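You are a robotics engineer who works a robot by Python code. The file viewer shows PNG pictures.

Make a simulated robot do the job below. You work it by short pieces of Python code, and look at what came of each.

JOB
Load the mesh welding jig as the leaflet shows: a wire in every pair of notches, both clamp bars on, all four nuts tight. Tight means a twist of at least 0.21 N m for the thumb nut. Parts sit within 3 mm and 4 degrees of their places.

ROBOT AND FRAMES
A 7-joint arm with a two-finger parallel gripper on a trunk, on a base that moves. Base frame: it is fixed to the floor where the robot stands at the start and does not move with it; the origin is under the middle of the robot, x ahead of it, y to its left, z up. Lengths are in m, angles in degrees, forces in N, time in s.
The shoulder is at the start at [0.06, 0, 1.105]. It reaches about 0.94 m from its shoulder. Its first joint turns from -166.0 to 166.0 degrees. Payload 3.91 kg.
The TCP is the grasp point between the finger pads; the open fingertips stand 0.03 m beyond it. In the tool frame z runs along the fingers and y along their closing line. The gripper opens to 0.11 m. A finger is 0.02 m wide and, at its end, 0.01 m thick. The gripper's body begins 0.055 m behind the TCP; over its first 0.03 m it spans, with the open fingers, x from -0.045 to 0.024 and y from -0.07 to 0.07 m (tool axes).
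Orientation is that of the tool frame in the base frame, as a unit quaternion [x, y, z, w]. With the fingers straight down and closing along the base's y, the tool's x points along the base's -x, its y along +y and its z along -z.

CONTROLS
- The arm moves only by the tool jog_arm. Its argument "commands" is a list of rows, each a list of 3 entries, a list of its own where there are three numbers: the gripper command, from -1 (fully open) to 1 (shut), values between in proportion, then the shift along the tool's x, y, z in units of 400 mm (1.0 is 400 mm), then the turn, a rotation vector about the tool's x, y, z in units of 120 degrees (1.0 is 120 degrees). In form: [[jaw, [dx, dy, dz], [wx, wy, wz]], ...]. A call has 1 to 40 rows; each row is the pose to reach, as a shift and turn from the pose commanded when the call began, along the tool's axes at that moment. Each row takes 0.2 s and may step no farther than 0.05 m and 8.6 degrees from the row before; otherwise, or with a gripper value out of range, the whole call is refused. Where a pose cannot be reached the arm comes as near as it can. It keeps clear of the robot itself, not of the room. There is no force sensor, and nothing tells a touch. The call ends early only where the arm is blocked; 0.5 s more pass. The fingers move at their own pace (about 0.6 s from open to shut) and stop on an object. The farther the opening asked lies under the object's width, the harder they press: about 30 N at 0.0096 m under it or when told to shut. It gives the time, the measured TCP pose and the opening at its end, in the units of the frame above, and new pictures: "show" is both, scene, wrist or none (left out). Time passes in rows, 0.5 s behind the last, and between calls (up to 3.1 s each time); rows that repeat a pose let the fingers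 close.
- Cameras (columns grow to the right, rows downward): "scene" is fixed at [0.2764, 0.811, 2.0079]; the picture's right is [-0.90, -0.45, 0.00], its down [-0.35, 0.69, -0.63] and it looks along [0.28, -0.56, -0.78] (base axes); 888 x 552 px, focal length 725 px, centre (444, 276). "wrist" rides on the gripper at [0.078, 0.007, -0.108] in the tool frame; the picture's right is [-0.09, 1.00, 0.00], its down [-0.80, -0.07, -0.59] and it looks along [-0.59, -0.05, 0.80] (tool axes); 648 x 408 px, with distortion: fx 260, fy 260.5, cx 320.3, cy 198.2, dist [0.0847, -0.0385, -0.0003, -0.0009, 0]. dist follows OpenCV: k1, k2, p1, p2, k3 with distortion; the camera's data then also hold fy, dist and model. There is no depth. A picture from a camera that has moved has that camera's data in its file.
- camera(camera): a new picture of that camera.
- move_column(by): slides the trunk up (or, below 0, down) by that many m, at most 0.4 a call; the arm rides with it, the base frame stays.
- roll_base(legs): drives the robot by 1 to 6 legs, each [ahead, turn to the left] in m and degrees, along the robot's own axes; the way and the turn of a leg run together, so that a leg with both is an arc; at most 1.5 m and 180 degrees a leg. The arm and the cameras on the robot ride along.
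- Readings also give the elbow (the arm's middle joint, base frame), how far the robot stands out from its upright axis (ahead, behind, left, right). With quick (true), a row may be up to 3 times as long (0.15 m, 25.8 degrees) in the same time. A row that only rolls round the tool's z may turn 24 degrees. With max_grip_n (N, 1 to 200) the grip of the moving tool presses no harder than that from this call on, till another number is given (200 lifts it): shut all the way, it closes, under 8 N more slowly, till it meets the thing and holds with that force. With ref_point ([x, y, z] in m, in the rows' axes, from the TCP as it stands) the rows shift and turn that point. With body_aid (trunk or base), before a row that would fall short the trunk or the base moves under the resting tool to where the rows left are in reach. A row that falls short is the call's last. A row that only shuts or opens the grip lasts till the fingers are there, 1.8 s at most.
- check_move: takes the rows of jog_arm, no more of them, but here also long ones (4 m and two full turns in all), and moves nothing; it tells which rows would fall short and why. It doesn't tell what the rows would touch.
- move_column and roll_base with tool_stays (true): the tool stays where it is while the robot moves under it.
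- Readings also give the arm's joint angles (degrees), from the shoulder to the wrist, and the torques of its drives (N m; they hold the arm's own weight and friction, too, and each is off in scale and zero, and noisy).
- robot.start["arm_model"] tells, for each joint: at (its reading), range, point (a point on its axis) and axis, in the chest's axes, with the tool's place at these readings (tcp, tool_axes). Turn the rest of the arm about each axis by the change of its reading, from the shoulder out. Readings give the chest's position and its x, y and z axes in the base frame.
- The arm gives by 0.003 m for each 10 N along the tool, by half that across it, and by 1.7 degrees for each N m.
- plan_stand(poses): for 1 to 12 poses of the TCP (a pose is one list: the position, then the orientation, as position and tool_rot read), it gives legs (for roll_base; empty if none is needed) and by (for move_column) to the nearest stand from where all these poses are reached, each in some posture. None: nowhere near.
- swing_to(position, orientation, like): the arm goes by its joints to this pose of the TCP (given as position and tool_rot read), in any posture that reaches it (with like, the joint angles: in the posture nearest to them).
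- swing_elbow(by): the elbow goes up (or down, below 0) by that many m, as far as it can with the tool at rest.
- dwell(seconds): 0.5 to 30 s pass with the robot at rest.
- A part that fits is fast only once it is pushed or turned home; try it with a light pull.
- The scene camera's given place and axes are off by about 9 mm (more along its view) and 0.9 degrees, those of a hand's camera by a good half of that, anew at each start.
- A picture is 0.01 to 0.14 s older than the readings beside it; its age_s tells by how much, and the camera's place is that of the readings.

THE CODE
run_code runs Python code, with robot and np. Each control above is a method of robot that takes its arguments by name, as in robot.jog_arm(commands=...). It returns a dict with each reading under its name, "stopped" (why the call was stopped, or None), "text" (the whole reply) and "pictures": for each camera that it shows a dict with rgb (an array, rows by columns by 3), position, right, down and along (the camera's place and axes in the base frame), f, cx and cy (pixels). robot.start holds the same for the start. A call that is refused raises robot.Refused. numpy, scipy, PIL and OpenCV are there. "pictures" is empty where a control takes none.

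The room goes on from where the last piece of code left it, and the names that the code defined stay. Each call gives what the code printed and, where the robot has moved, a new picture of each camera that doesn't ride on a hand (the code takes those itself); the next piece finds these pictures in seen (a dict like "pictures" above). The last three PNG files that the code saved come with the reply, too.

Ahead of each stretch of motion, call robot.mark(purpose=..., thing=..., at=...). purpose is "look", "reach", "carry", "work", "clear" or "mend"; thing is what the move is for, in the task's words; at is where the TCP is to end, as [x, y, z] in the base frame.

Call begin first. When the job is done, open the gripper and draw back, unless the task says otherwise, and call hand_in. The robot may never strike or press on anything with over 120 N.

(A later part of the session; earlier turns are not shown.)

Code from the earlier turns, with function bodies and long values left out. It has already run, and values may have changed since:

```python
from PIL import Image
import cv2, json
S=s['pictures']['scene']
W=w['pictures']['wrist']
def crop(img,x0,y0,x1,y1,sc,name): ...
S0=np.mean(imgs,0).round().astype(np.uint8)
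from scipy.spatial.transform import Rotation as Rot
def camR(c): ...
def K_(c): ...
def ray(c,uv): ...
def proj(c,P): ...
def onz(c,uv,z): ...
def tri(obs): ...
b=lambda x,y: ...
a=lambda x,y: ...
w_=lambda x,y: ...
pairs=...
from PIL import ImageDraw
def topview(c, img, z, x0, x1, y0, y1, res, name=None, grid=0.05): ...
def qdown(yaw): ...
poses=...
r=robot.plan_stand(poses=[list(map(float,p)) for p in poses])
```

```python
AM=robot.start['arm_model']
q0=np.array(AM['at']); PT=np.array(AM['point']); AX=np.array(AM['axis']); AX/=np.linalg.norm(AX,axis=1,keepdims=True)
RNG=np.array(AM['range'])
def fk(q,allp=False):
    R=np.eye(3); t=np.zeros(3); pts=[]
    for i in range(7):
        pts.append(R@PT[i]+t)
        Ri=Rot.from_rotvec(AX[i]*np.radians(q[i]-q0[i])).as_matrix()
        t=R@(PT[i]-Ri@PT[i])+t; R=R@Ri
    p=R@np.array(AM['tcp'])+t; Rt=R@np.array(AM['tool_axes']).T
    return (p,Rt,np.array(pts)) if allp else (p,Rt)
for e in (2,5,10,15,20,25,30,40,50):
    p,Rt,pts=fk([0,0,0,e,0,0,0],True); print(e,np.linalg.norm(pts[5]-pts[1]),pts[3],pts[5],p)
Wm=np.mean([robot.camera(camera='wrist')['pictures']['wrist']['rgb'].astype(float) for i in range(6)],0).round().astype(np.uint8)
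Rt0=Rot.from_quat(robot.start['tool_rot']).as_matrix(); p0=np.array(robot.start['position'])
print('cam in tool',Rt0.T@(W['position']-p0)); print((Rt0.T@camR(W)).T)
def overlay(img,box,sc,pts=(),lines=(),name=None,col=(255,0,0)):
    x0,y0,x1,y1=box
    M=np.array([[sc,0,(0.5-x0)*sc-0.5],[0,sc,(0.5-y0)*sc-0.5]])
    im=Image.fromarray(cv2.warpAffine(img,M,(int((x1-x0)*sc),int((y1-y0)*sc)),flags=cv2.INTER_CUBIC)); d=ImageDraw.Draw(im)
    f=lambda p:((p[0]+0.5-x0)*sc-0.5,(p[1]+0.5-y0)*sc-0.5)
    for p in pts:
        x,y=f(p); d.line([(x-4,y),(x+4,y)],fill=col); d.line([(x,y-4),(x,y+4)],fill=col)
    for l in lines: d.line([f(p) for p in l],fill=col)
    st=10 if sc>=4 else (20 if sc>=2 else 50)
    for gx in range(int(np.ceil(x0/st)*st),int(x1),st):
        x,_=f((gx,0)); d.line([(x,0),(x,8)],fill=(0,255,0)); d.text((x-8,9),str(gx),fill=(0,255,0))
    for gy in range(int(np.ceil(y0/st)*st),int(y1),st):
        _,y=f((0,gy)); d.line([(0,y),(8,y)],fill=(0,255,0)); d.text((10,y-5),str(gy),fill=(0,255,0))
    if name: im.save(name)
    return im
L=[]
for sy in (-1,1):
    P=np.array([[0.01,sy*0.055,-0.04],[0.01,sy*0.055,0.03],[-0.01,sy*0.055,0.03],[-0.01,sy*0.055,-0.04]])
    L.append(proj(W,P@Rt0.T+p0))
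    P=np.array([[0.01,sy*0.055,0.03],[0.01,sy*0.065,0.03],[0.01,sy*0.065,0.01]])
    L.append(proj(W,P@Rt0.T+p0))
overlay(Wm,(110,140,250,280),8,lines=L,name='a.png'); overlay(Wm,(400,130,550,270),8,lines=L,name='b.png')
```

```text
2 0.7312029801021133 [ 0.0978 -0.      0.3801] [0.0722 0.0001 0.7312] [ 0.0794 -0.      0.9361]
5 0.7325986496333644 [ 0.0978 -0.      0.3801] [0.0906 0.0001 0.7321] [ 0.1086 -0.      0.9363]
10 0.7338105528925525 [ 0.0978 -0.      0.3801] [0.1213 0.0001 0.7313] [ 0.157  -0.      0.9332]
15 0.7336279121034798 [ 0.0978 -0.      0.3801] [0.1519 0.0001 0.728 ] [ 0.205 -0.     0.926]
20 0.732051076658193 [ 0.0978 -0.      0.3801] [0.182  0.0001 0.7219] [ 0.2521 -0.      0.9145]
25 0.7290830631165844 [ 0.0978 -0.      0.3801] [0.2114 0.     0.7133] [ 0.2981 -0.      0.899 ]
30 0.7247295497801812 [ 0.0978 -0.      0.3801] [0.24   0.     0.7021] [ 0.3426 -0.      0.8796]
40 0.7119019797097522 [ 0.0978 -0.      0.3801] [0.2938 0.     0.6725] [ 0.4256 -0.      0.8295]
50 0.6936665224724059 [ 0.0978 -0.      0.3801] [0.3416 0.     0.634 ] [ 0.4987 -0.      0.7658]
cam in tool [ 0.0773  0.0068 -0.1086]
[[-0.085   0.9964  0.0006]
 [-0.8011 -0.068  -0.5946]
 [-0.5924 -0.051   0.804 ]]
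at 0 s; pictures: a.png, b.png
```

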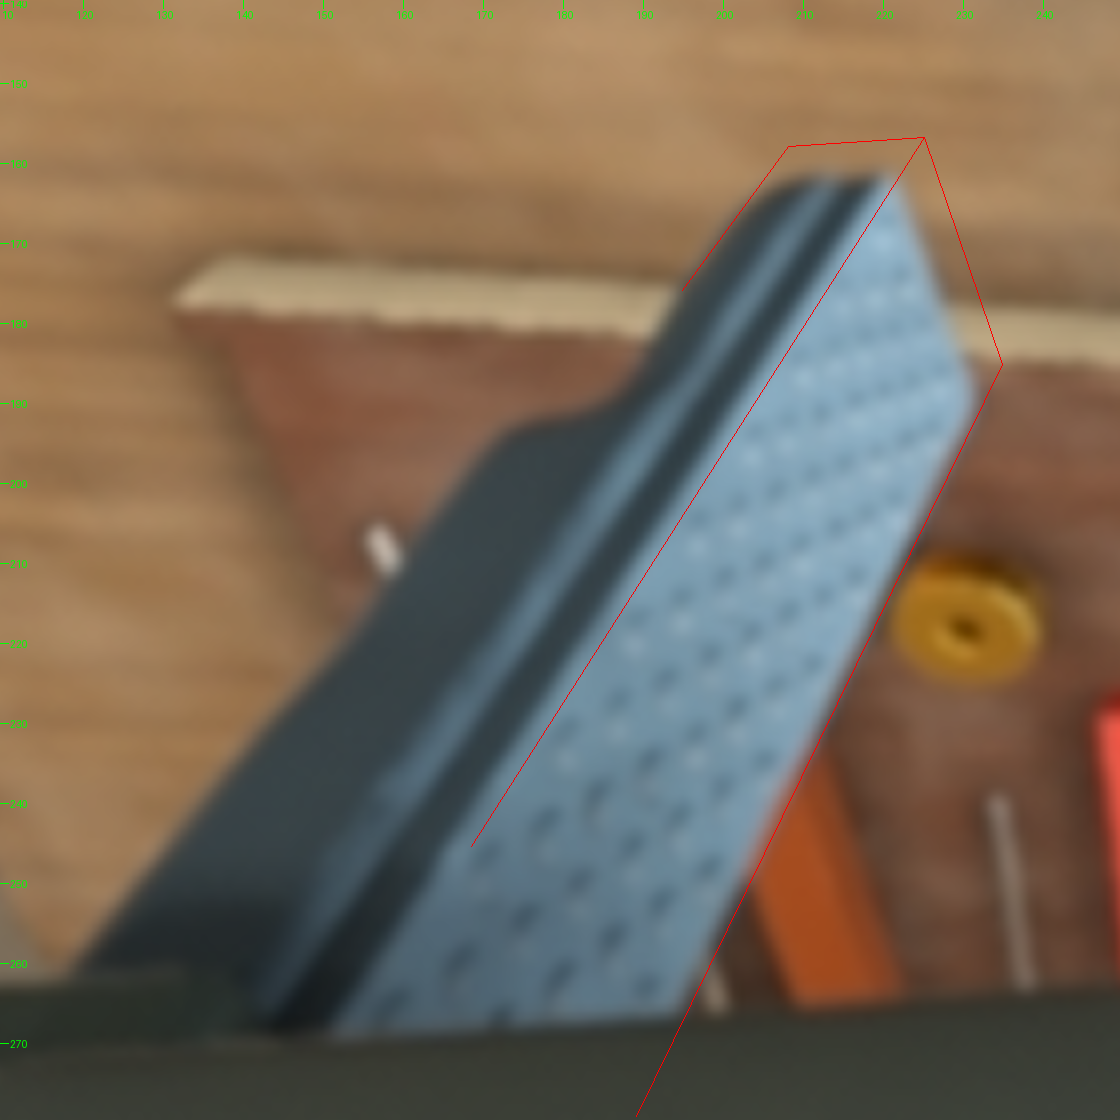

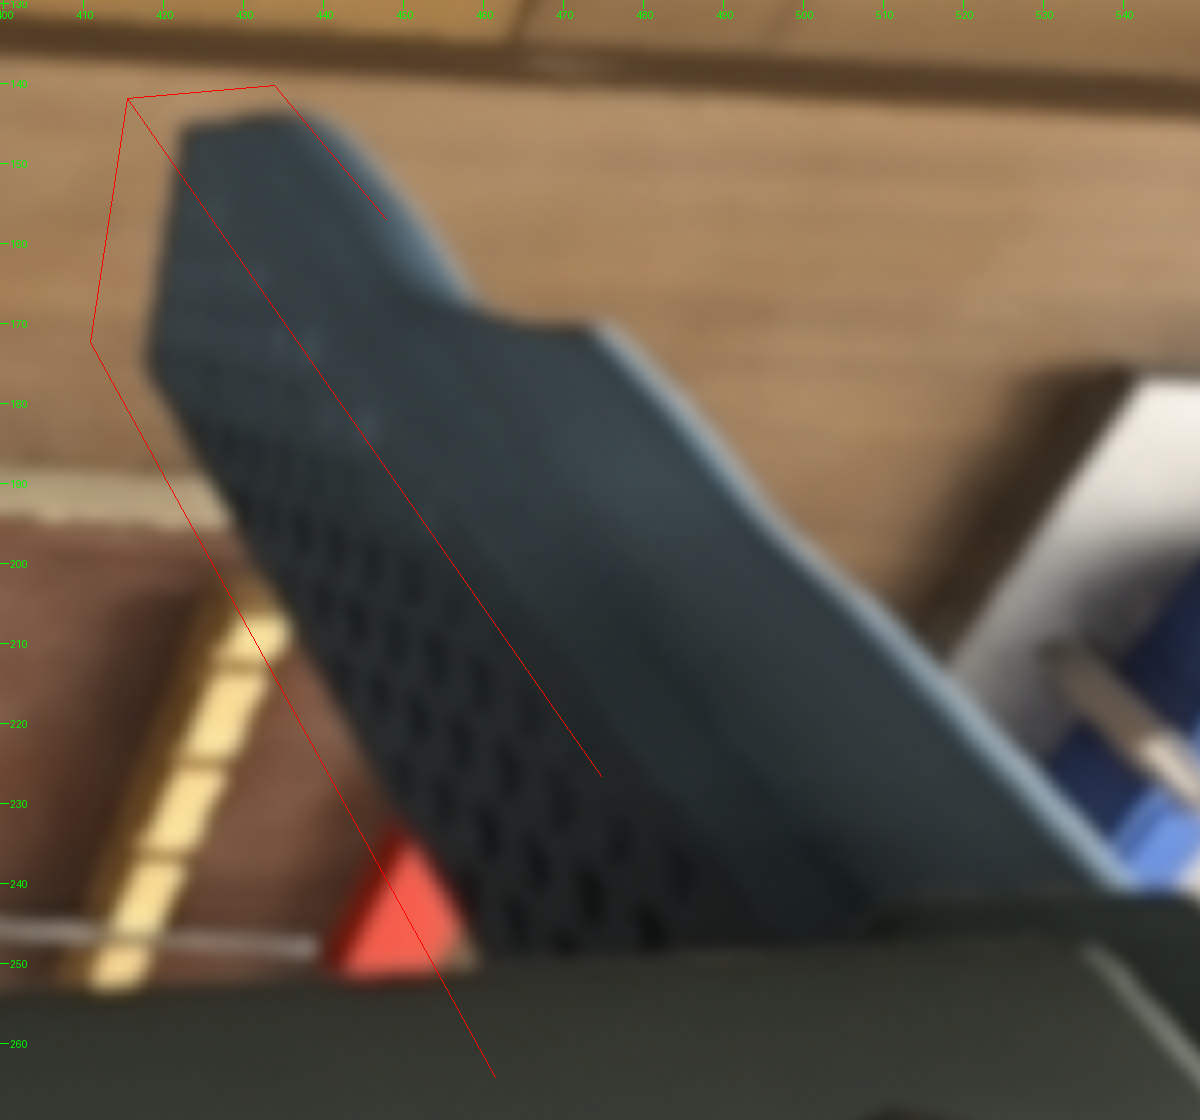

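```python
TH=np.radians(-8.9); U=np.array([np.cos(TH),np.sin(TH),0]); V=np.array([-np.sin(TH),np.cos(TH),0])
uv_=lambda P:np.array([P@U,P@V,P[2]])
overlay(Wm,(0,20,330,150),4,name='a.png'); overlay(S0,(400,200,680,552),3.5,name='b.png')
print('foot',uv_(onz(W,(221,48),0)),uv_(onz(W,(226,49),0)),uv_(onz(W,(541,72),0)),uv_(onz(S,(609,354),0)))
for z in (0.1,0.15,0.2,0.25): print('low',z,uv_(onz(W,(216,62),z)),uv_(onz(W,(555,85),z)),uv_(onz(S,(605,331),z)))
for z in (0.3,0.35,0.4,0.45): print('mid',z,uv_(onz(W,(190,79),z)),uv_(onz(W,(615,108),z)))
for z in (0.5,0.55,0.6,0.65): print('up',z,uv_(onz(W,(147,83),z)),uv_(onz(W,(640,117),z)),uv_(onz(S,(650,236),z)))
print('top',uv_(onz(W,(30,109),0.8)),uv_(onz(W,(640,149),0.8)),uv_(onz(S,(400,552),0.8)))
```

```text
foot [ 0.4572 -0.589   0.    ] [ 0.4589 -0.5702  0.    ] [0.4613 0.6995 0.    ] [ 0.461  -0.5327  0.    ]
low 0.1 [ 0.4884 -0.5832  0.1   ] [0.4869 0.7013 0.1   ] [ 0.4961 -0.535   0.1   ]
low 0.15 [ 0.4788 -0.5661  0.15  ] [0.4774 0.6594 0.15  ] [ 0.4869 -0.4988  0.15  ]
low 0.2 [ 0.4692 -0.5491  0.2   ] [0.4678 0.6176 0.2   ] [ 0.4778 -0.4627  0.2   ]
low 0.25 [ 0.4596 -0.5321  0.25  ] [0.4583 0.5757 0.25  ] [ 0.4687 -0.4266  0.25  ]
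mid 0.3 [ 0.5044 -0.6033  0.3   ] [0.504  0.7723 0.3   ]
mid 0.35 [ 0.4918 -0.5813  0.35  ] [0.4914 0.7171 0.35  ]
mid 0.4 [ 0.4791 -0.5593  0.4   ] [0.4788 0.6618 0.4   ]
mid 0.45 [ 0.4664 -0.5374  0.45  ] [0.4661 0.6066 0.45  ]
up 0.5 [ 0.472  -0.6194  0.5   ] [0.4701 0.6357 0.5   ] [ 0.4706 -0.6094  0.5   ]
up 0.55 [ 0.458  -0.5899  0.55  ] [0.4562 0.5744 0.55  ] [ 0.4599 -0.5612  0.55  ]
up 0.6 [ 0.444  -0.5604  0.6   ] [0.4424 0.513  0.6   ] [ 0.4492 -0.513   0.6   ]
up 0.65 [ 0.43   -0.5309  0.65  ] [0.4285 0.4517 0.65  ] [ 0.4384 -0.4648  0.65  ]
top [ 0.4371 -0.6192  0.8   ] [0.4362 0.3067 0.8   ] [0.4377 0.5602 0.8   ]
at 0 s; pictures: a.png, b.png
```

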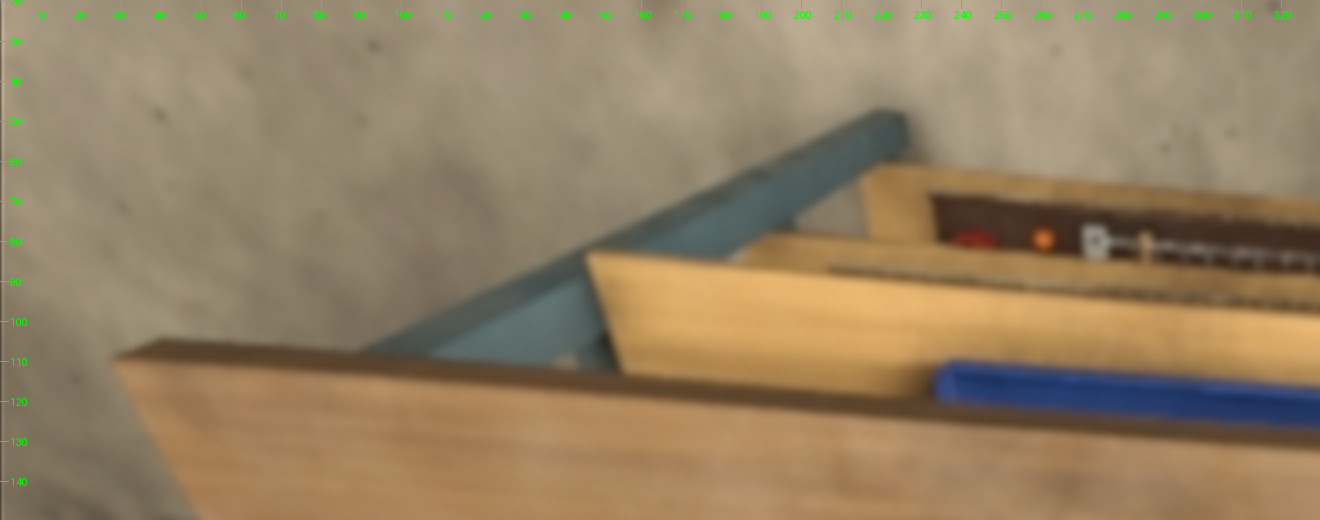

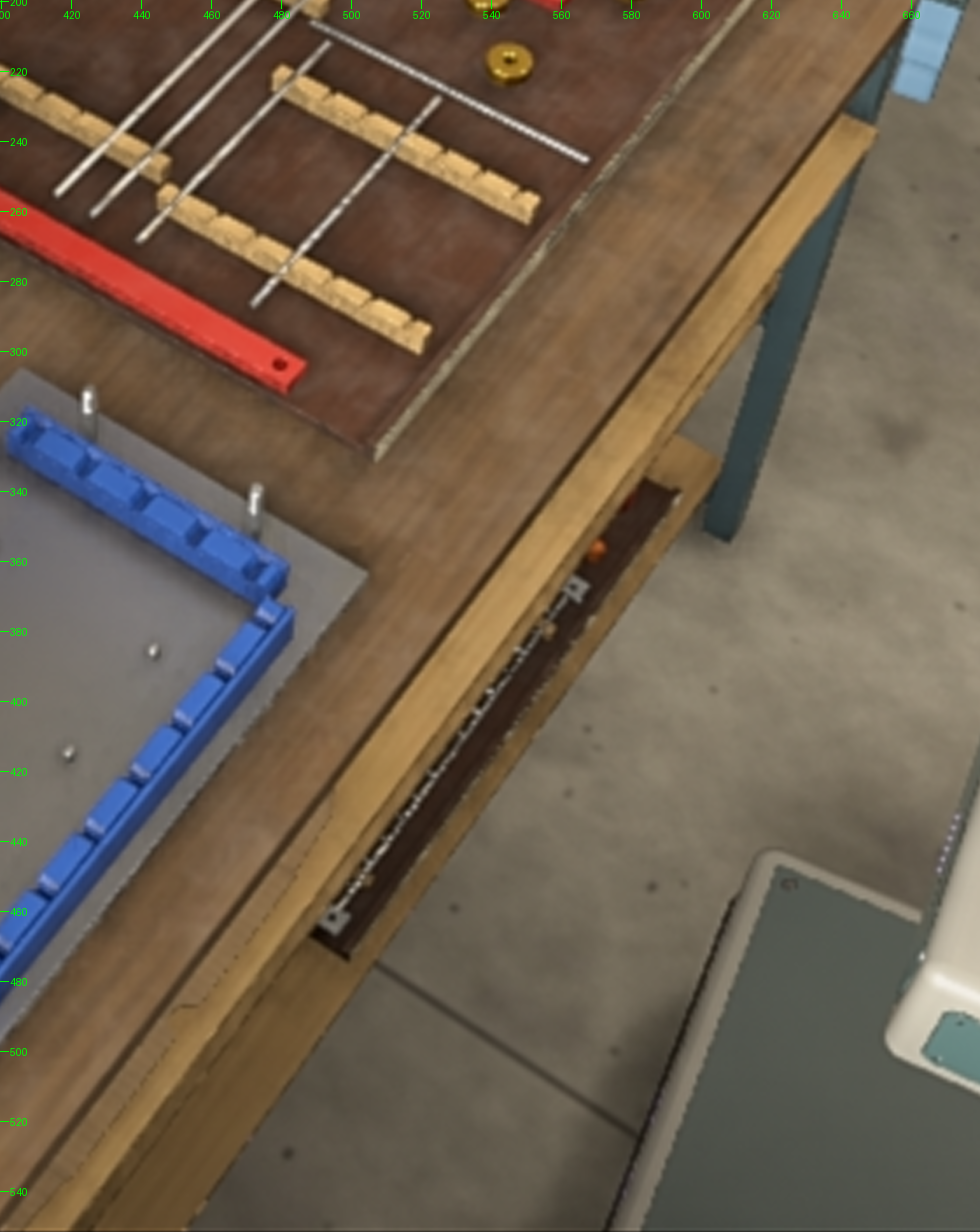

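```python
def simlegs(legs,h=8.9):
    p=np.zeros(2);h=np.radians(h);mx=0
    for d,t in legs:
        for i in range(100):
            h+=np.radians(t)/200; p+=d/100*np.array([np.cos(h),np.sin(h)]); h+=np.radians(t)/200
            mx=max(mx,p[0]+0.265*np.cos(h)+0.25*abs(np.sin(h)))
    return p,np.degrees(h),mx
legs=[[0.078,-40.9],[0.112,32]]
print(simlegs(legs))
def B(u,v,z): return u*U+v*V+np.array([0,0,z])
LOG=[]; VIEWS=[]
def snap(r,n=3,tag=''):
    ps=[robot.camera(camera='wrist')['pictures']['wrist'] for i in range(n)]
    c=dict(ps[-1]); c['rgb']=np.mean([p['rgb'].astype(float) for p in ps],0).round().astype(np.uint8)
    c['tp']=np.array(r['position']); c['tR']=Rot.from_quat(r['tool_rot']).as_matrix(); c['q']=np.array(r['joint angles']); c['tag']=tag; c['g']=r['grip_width']
    c['chest']=np.array(r['chest position']); c['chestR']=np.array(r['chest axes']).T
    VIEWS.append(c); return c
snap(robot.start,6,'start')
robot.mark(purpose='reach',thing='support bar: stand at the bench',at=list(map(float,B(0.5,-0.305,1.082))))
r=robot.roll_base(legs=legs); print(r['text'])
c=snap(r,4,'afterroll')
print(uv_(np.array(r['chest position'])))
overlay(c['rgb'],(0,0,648,408),2.4,name='a.png')
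```

```text
(array([ 0.1811, -0.0458]), np.float64(-8.145201754560475e-14), np.float64(0.45065300486004806))
t: 4.0
position: [0.445, -0.3841, 1.0831]
tool_rot: [0.082, 0.997, -0.001, 0.0]
grip_width: 0.1101
joint angles: [52.7, 5.3, 8.0, 124.0, -1.0, 50.7, -44.1]
joint torques: [0.6, -8.43, -1.52, -6.6, -0.17, 0.07, -0.1]
elbow: [0.2682, -0.1467, 1.48]
trunk travel left (down, up): [-0.55, 0.06]
robot x, y, heading: [0.1696, -0.0747, -9.3]
stands out: [0.378, 0.255, 0.258, 0.33]
chest position: [0.1729, -0.0749, 1.1049]
chest axes: [[0.9863, -0.165, -0.0002], [0.165, 0.9863, -0.0001], [0.0002, 0.0, 1.0]]
[ 0.1824 -0.0472  1.1049]
at 4 s; pictures: scene, a.png
```

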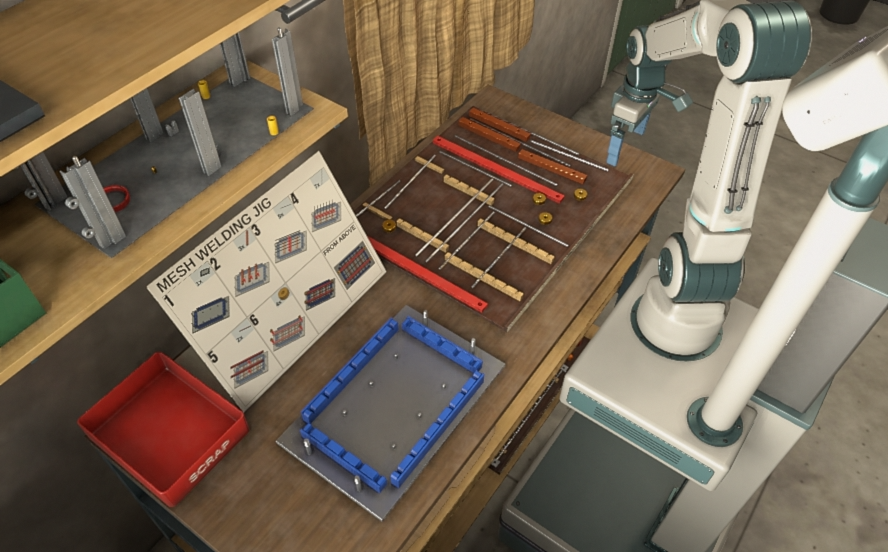

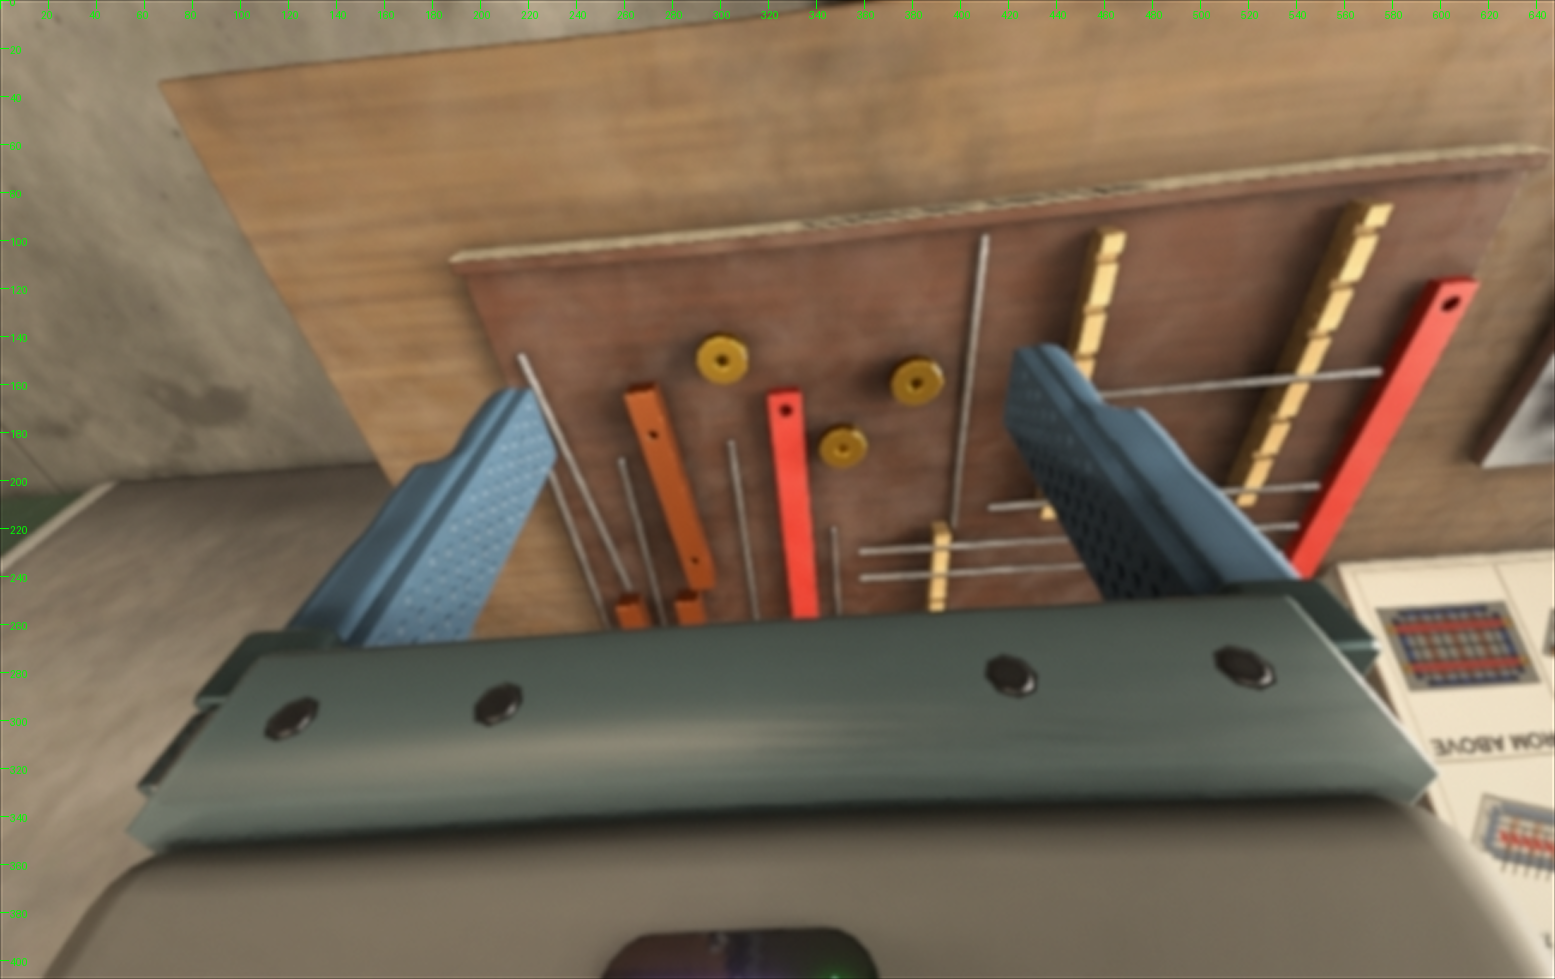

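```python
overlay(VIEWS[1]['rgb'],(180,85,420,265),6,name='a.png')
overlay(VIEWS[1]['rgb'],(400,50,648,255),6,name='b.png')
overlay(S0,(425,100,640,255),7,name='c.png')
for c in VIEWS:
    print(c['tR'].T@(c['position']-c['tp'])); print((c['tR'].T@camR(c)).T)
```

```text
[ 0.0773  0.0068 -0.1086]
[[-0.085   0.9964  0.0006]
 [-0.8011 -0.068  -0.5946]
 [-0.5924 -0.051   0.804 ]]
[ 0.078   0.0056 -0.108 ]
[[-0.0911  0.9958 -0.0025]
 [-0.8017 -0.0748 -0.5931]
 [-0.5908 -0.0521  0.8052]]
at 4 s; pictures: a.png, b.png, c.png
```

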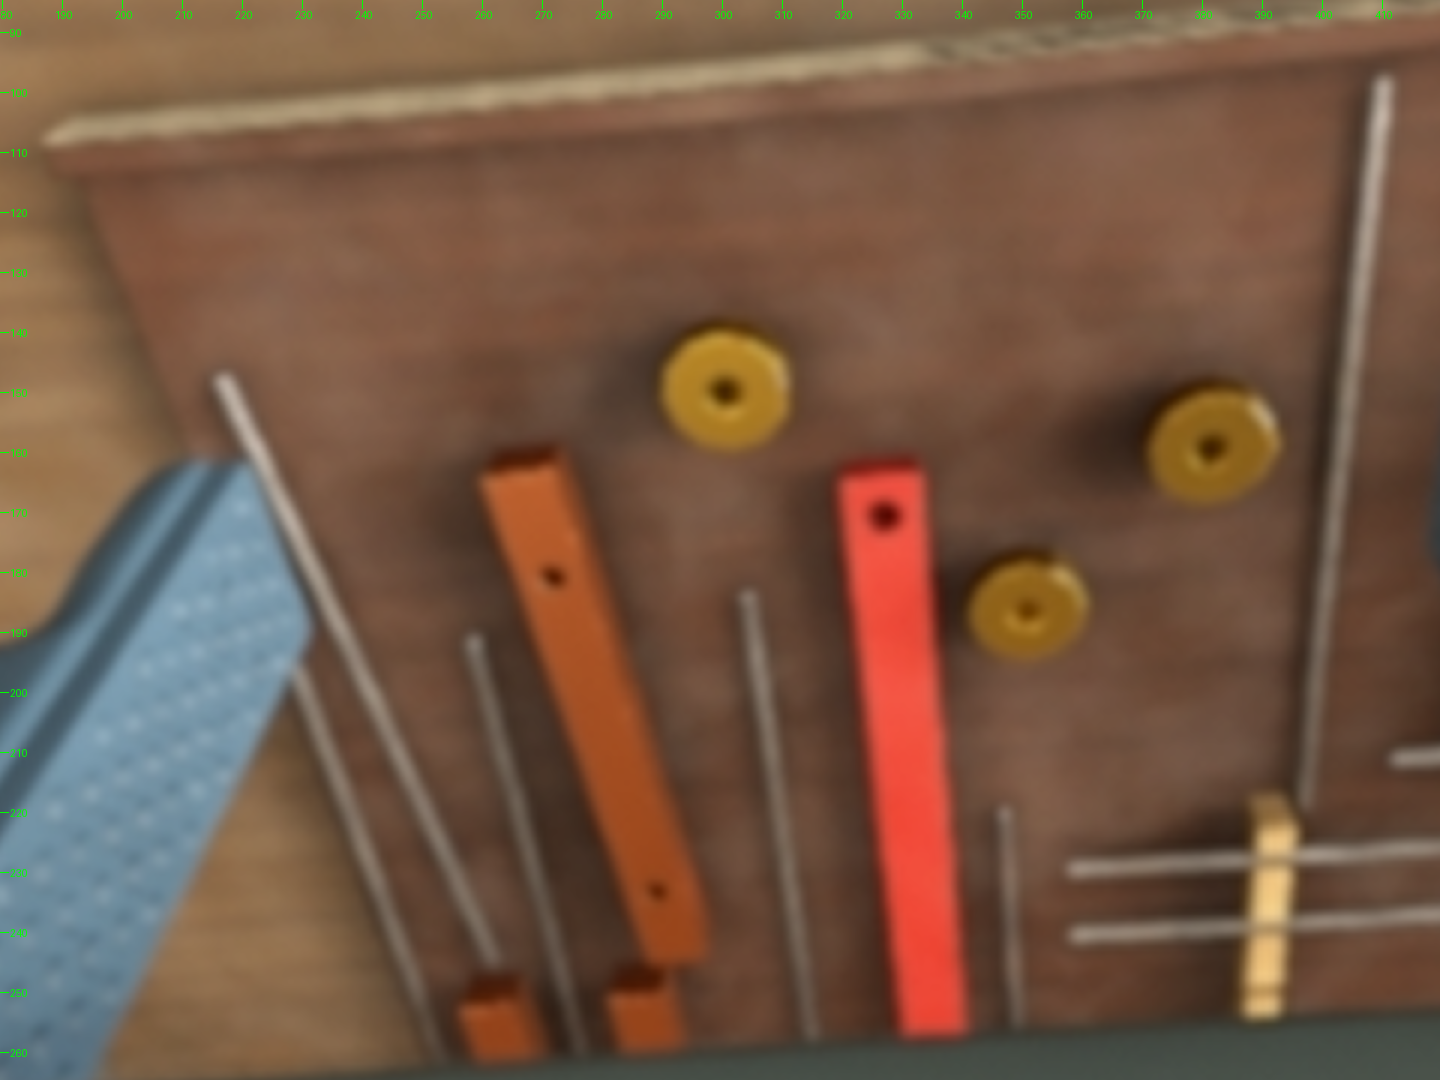

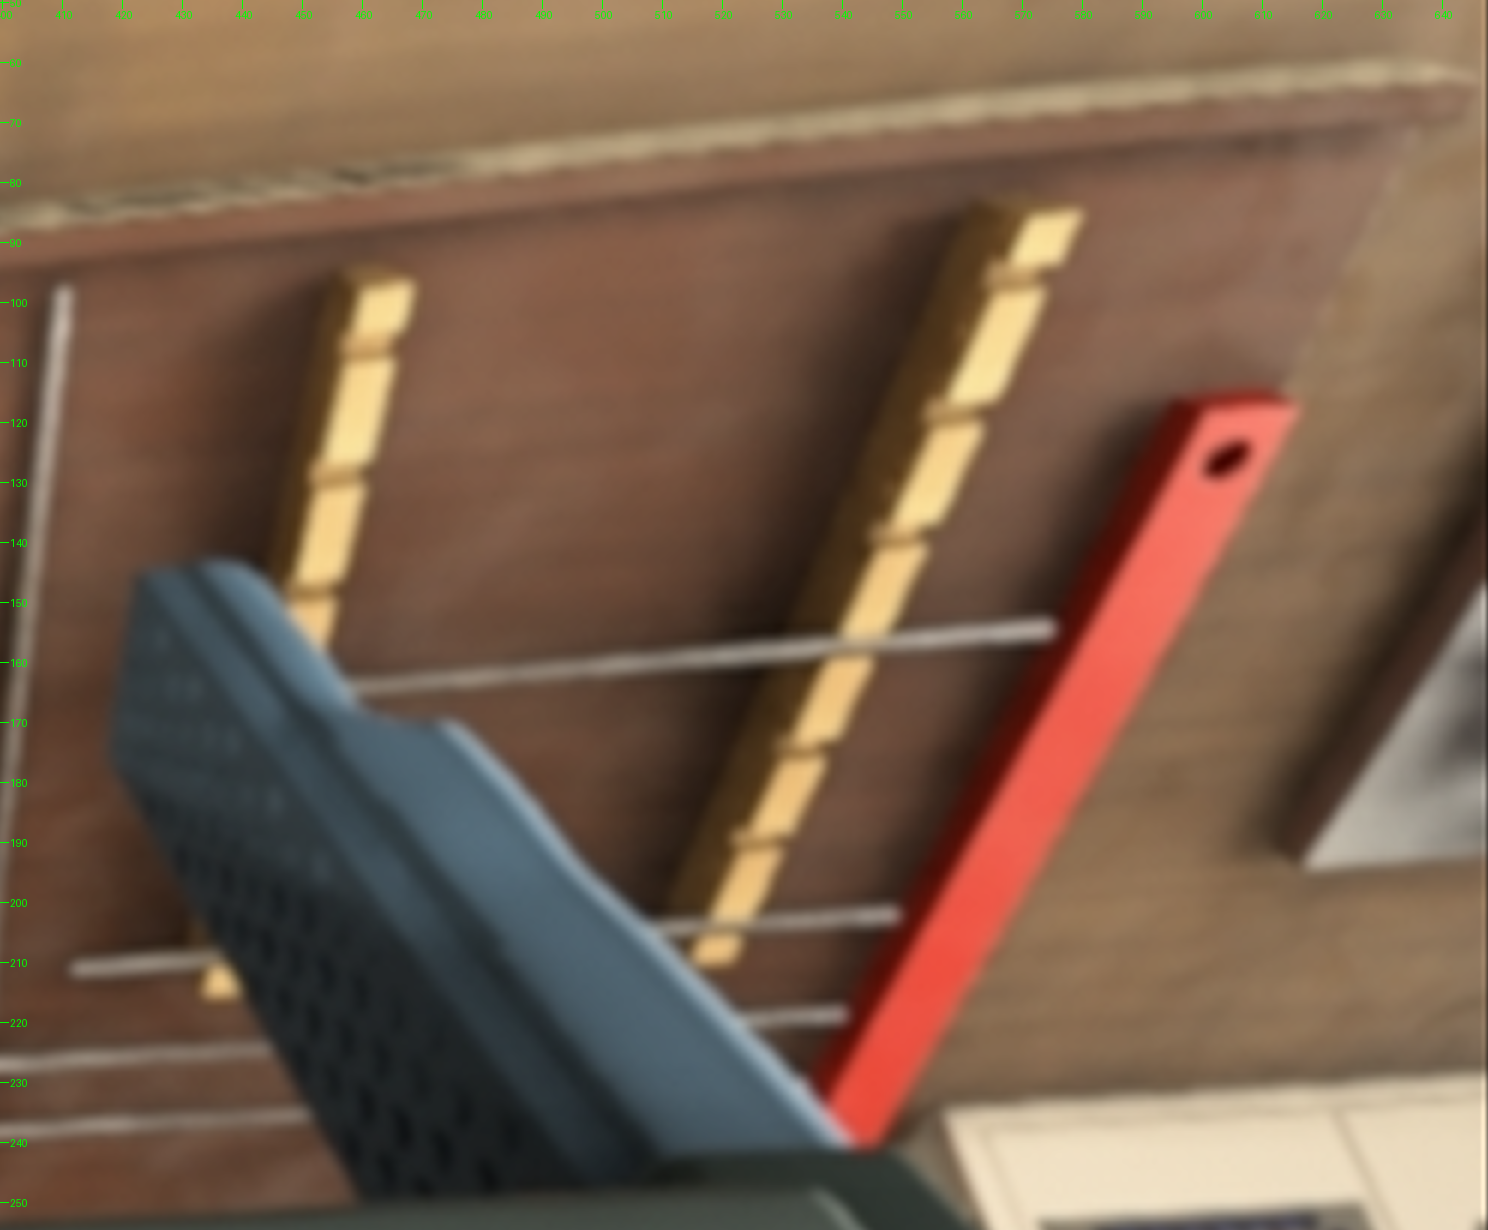

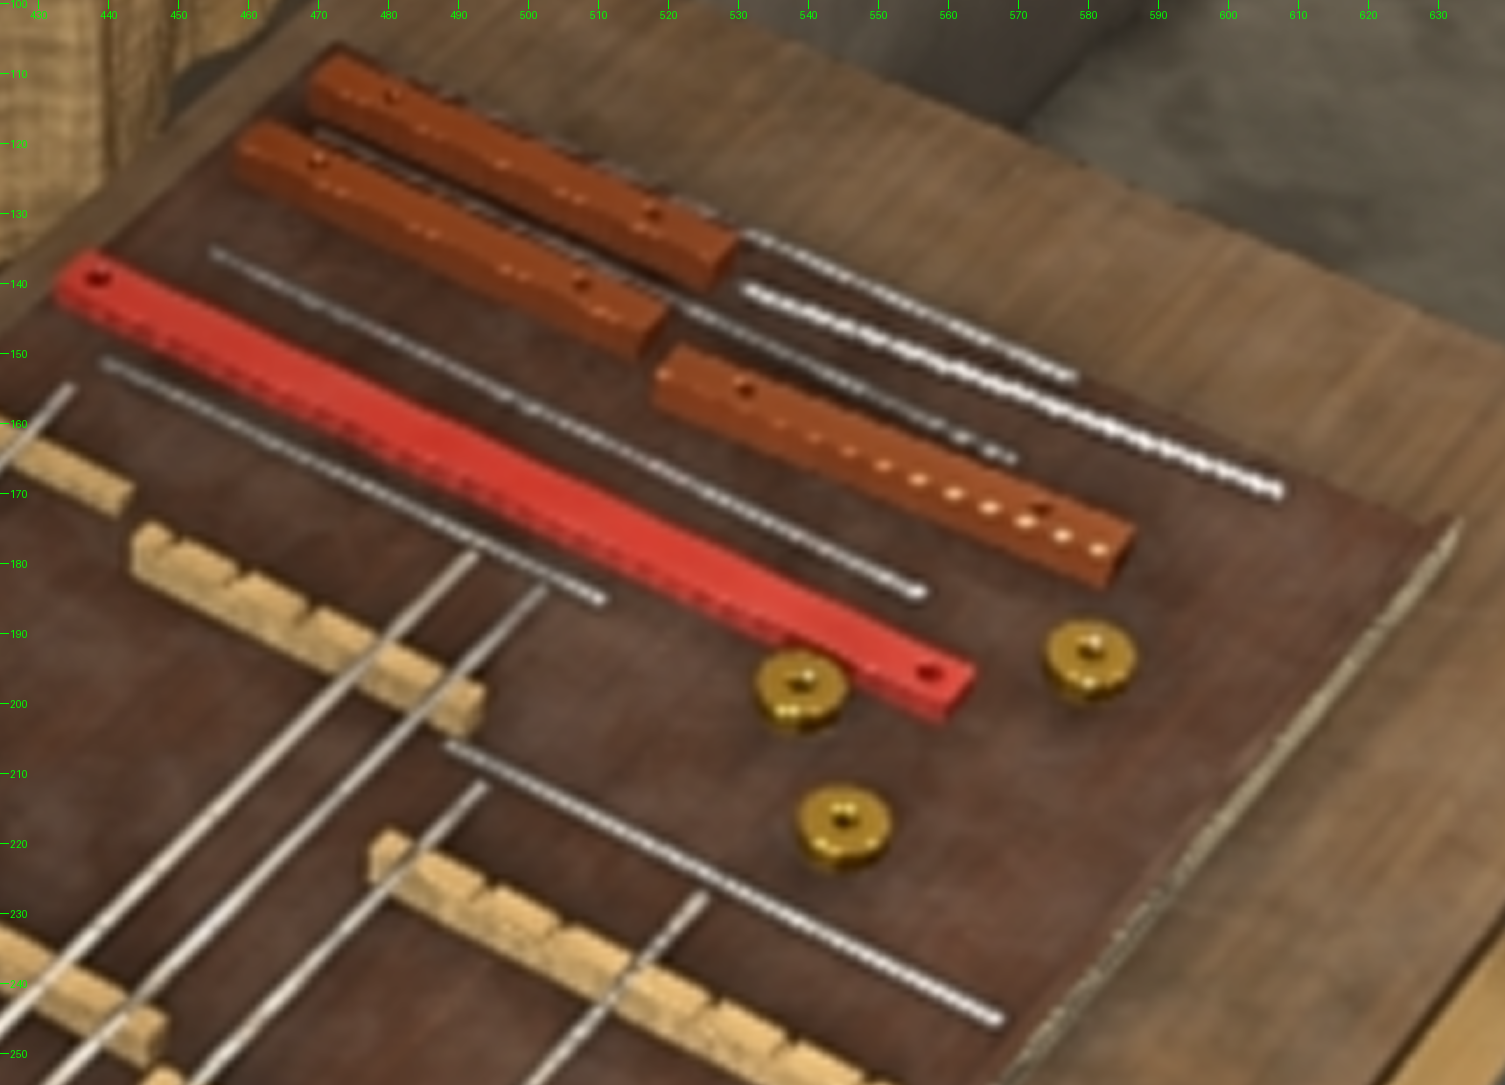

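```python
w=robot.camera(camera='wrist'); print({k:v for k,v in w.items() if k!='pictures'})
print({k:v for k,v in w['pictures']['wrist'].items() if k!='rgb'})
print({k:v for k,v in VIEWS[1].items() if k!='rgb'})
print({k:v for k,v in r.items() if k not in('pictures','text')})
for c in VIEWS:
    p,Rt=fk(c['q']); P=c['chest']+c['chestR']@p; R=c['chestR']@Rt
    print('fk',P,'read',c['tp'],np.degrees(Rot.from_matrix(R.T@c['tR']).as_rotvec()))
    print(R.T@(c['position']-P)); print((R.T@camR(c)).T)
k=robot.check_move(commands=[[-1,[0,0,0],[0,0,0]]]); print({a:b_ for a,b_ in k.items() if a!='pictures'})
```

```text
{'stopped': None, 'text': 'taken', 'taken': ''}
{'position': array([ 0.369 , -0.3656,  1.1911]), 'right': array([0.2526, 0.9676, 0.0005]), 'down': array([ 0.7788, -0.2036,  0.5933]), 'along': array([ 0.5742, -0.1495, -0.8049]), 'f': 260.0, 'cx': 320.3, 'cy': 198.2, 'fy': 260.5, 'dist': array([ 0.0847, -0.0385, -0.0003, -0.0009,  0.    ]), 'model': 'radial', 'age_s': 0.077}
{'position': array([ 0.369 , -0.3656,  1.1911]), 'right': array([0.2526, 0.9676, 0.0005]), 'down': array([ 0.7788, -0.2036,  0.5933]), 'along': array([ 0.5742, -0.1495, -0.8049]), 'f': 260.0, 'cx': 320.3, 'cy': 198.2, 'fy': 260.5, 'dist': array([ 0.0847, -0.0385, -0.0003, -0.0009,  0.    ]), 'model': 'radial', 'age_s': 0.077, 'tp': array([ 0.445 , -0.3841,  1.0831]), 'tR': array([[-0.9866,  0.1634, -0.0002],
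       [ 0.1634,  0.9866, -0.002 ],
       [-0.0002, -0.002 , -1.    ]]), 'q': array([ 52.7,   5.3,   8. , 124. ,  -1. ,  50.7, -44.1]), 'tag': 'afterroll', 'g': 0.1101, 'chest': array([ 0.1729, -0.0749,  1.1049]), 'chestR': array([[ 0.9863,  0.165 ,  0.0002],
       [-0.165 ,  0.9863,  0.    ],
       [-0.0002, -0.0001,  1.    ]])}
{'stopped': None, 't': 4.0, 'position': [0.445, -0.3841, 1.0831], 'tool_rot': [0.082, 0.997, -0.001, 0.0], 'grip_width': 0.1101, 'joint angles': [52.7, 5.3, 8.0, 124.0, -1.0, 50.7, -44.1], 'joint torques': [0.6, -8.43, -1.52, -6.6, -0.17, 0.07, -0.1], 'elbow': [0.2682, -0.1467, 1.48], 'trunk travel left (down, up)': [-0.55, 0.06], 'robot x, y, heading': [0.1696, -0.0747, -9.3], 'stands out': [0.378, 0.255, 0.258, 0.33], 'chest position': [0.1729, -0.0749, 1.1049], 'chest axes': [[0.9863, -0.165, -0.0002], [0.165, 0.9863, -0.0001], [0.0002, 0.0, 1.0]]}
fk [ 0.3198 -0.2598  1.0834] read [ 0.32   -0.2594  1.0822] [-0.0557  0.0193  0.2136]
[ 0.077   0.0074 -0.1075]
[[-0.0887  0.9961 -0.0003]
 [-0.8011 -0.0716 -0.5943]
 [-0.592  -0.0524  0.8043]]
fk [ 0.4448 -0.3845  1.0827] read [ 0.445  -0.3841  1.0831] [ 0.0491 -0.009  -0.0941]
[ 0.0779  0.006  -0.1084]
[[-0.0895  0.996  -0.0016]
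 [-0.8017 -0.073  -0.5932]
 [-0.591  -0.0518  0.805 ]]
{'stopped': None, 'text': 'every row is in reach', 'every row is in reach': ''}
at 4 s; pictures: scene
```

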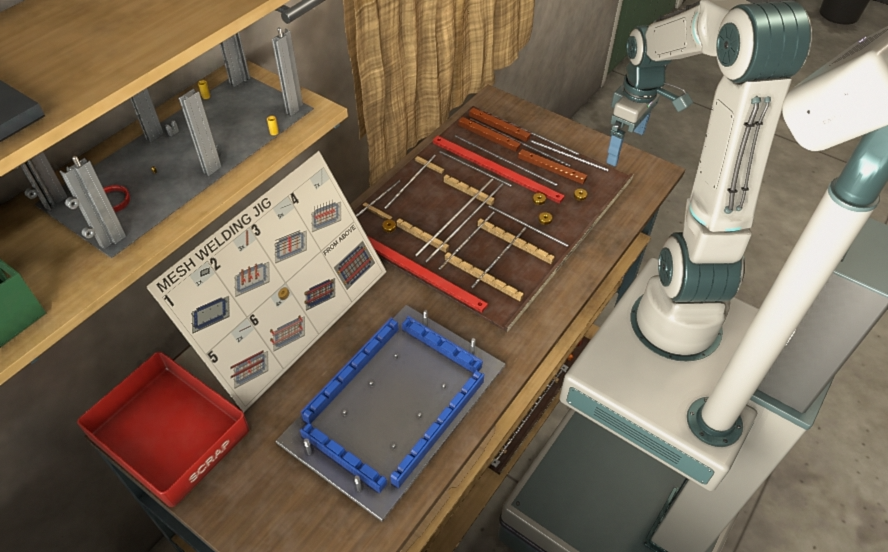

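```python
overlay(S0,(345,140,545,335),7,name='a.png')
overlay(VIEWS[0]['rgb'],(210,180,470,270),6,name='b.png')
overlay(VIEWS[0]['rgb'],(510,165,648,310),8,name='c.png')
```

```text
at 4 s; pictures: a.png, b.png, c.png
```

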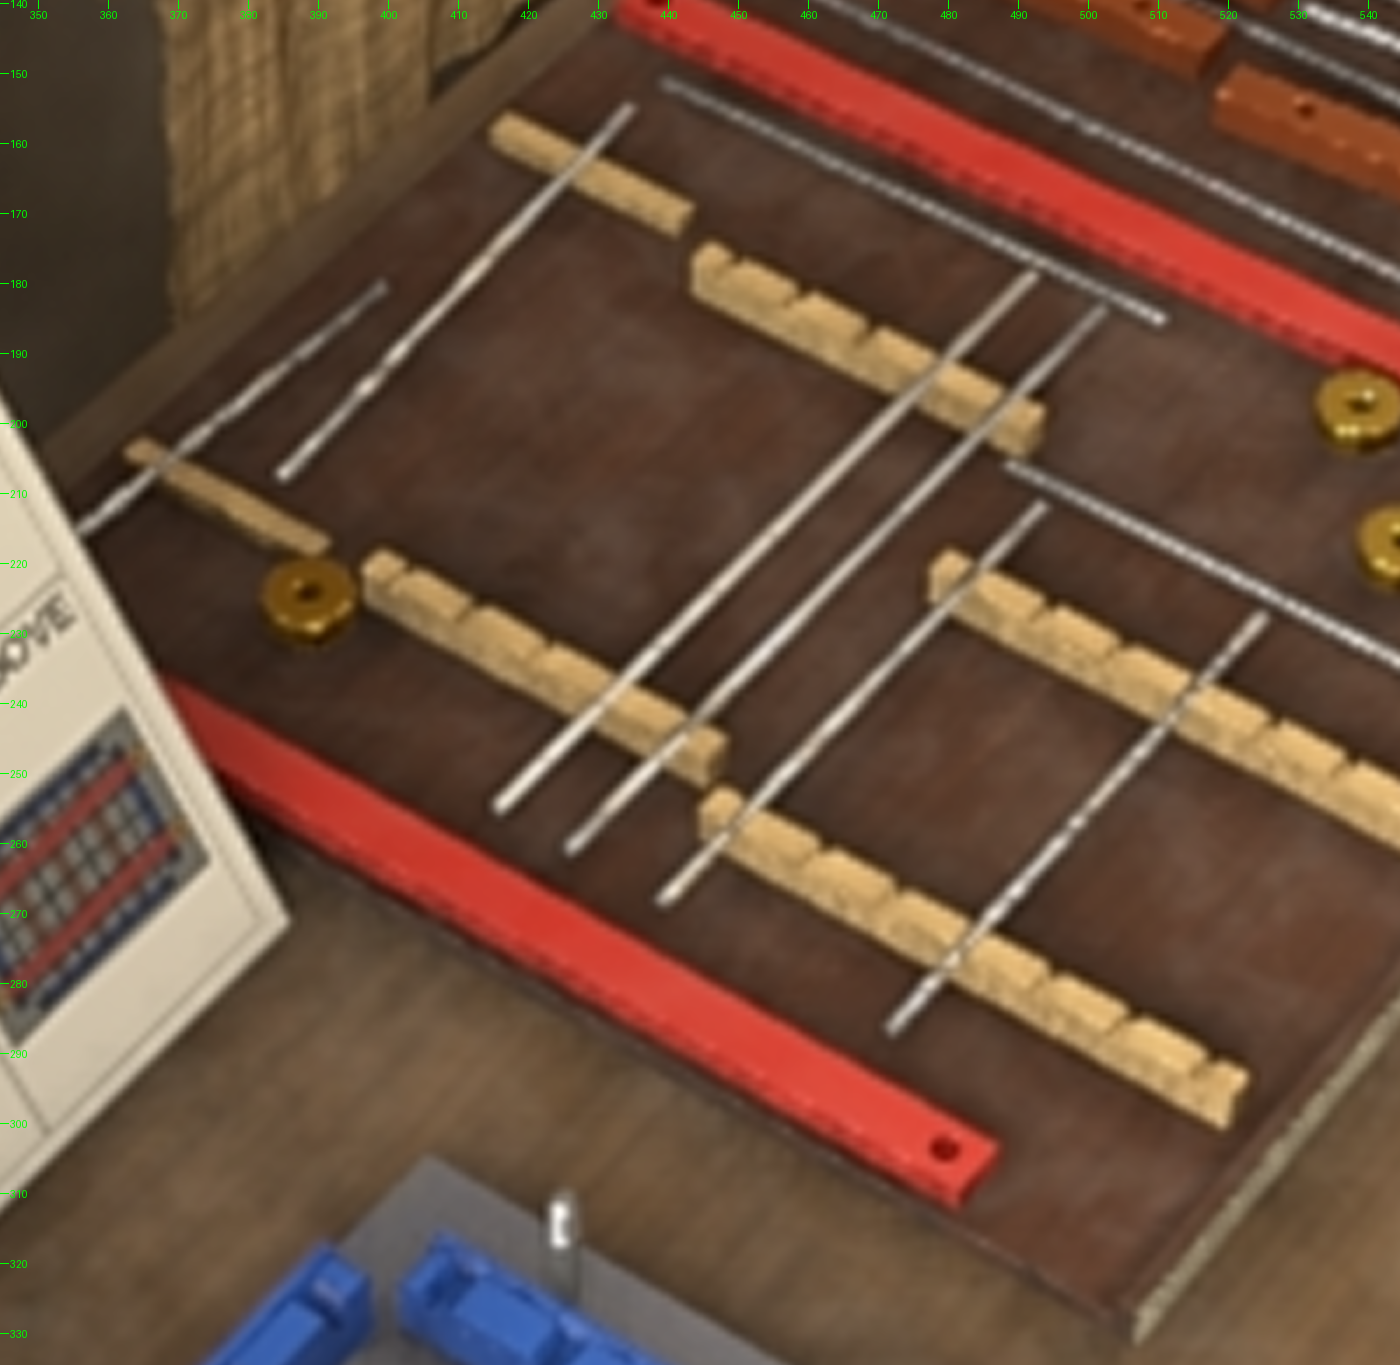

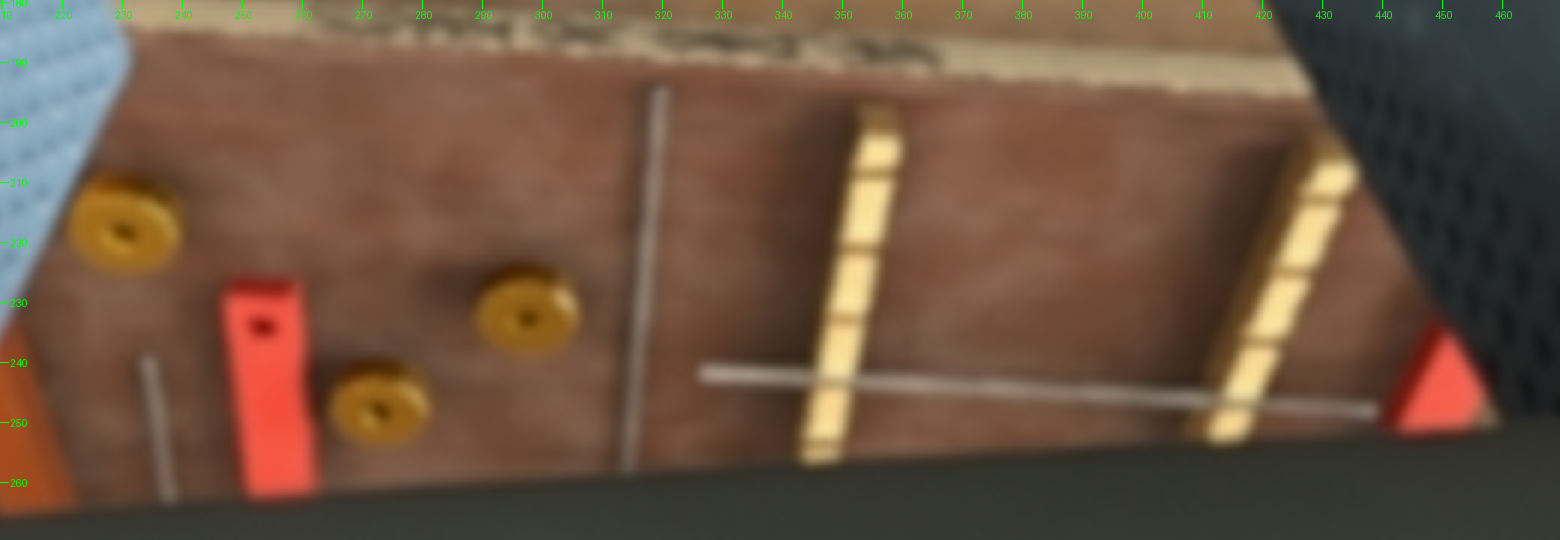

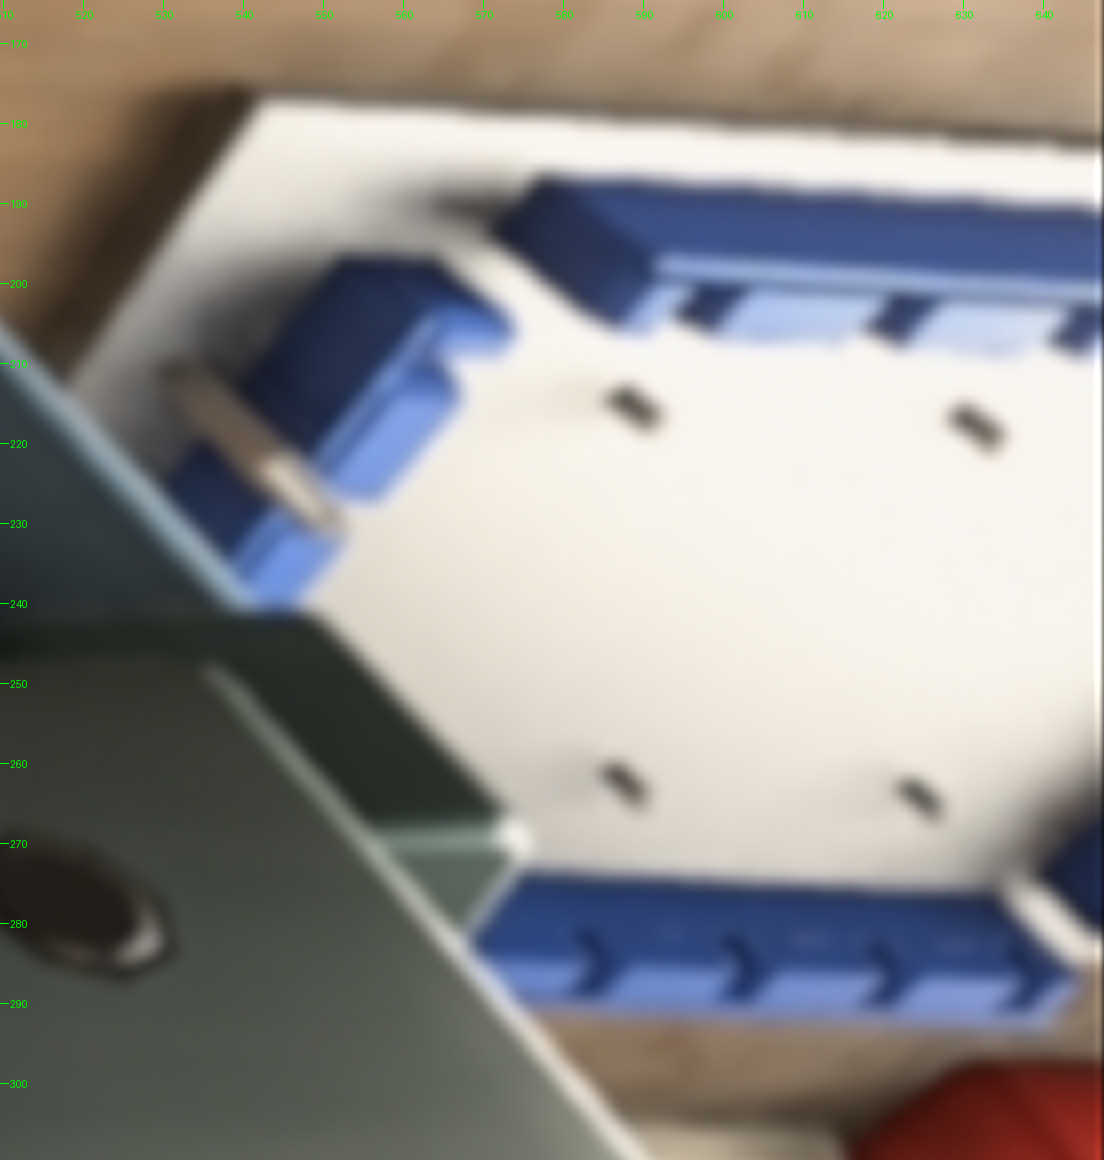

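```python
overlay(S0,(365,298,510,440),9,name='a.png')
overlay(S0,(270,375,450,525),8,name='b.png')
```

```text
at 4 s; pictures: a.png, b.png
```

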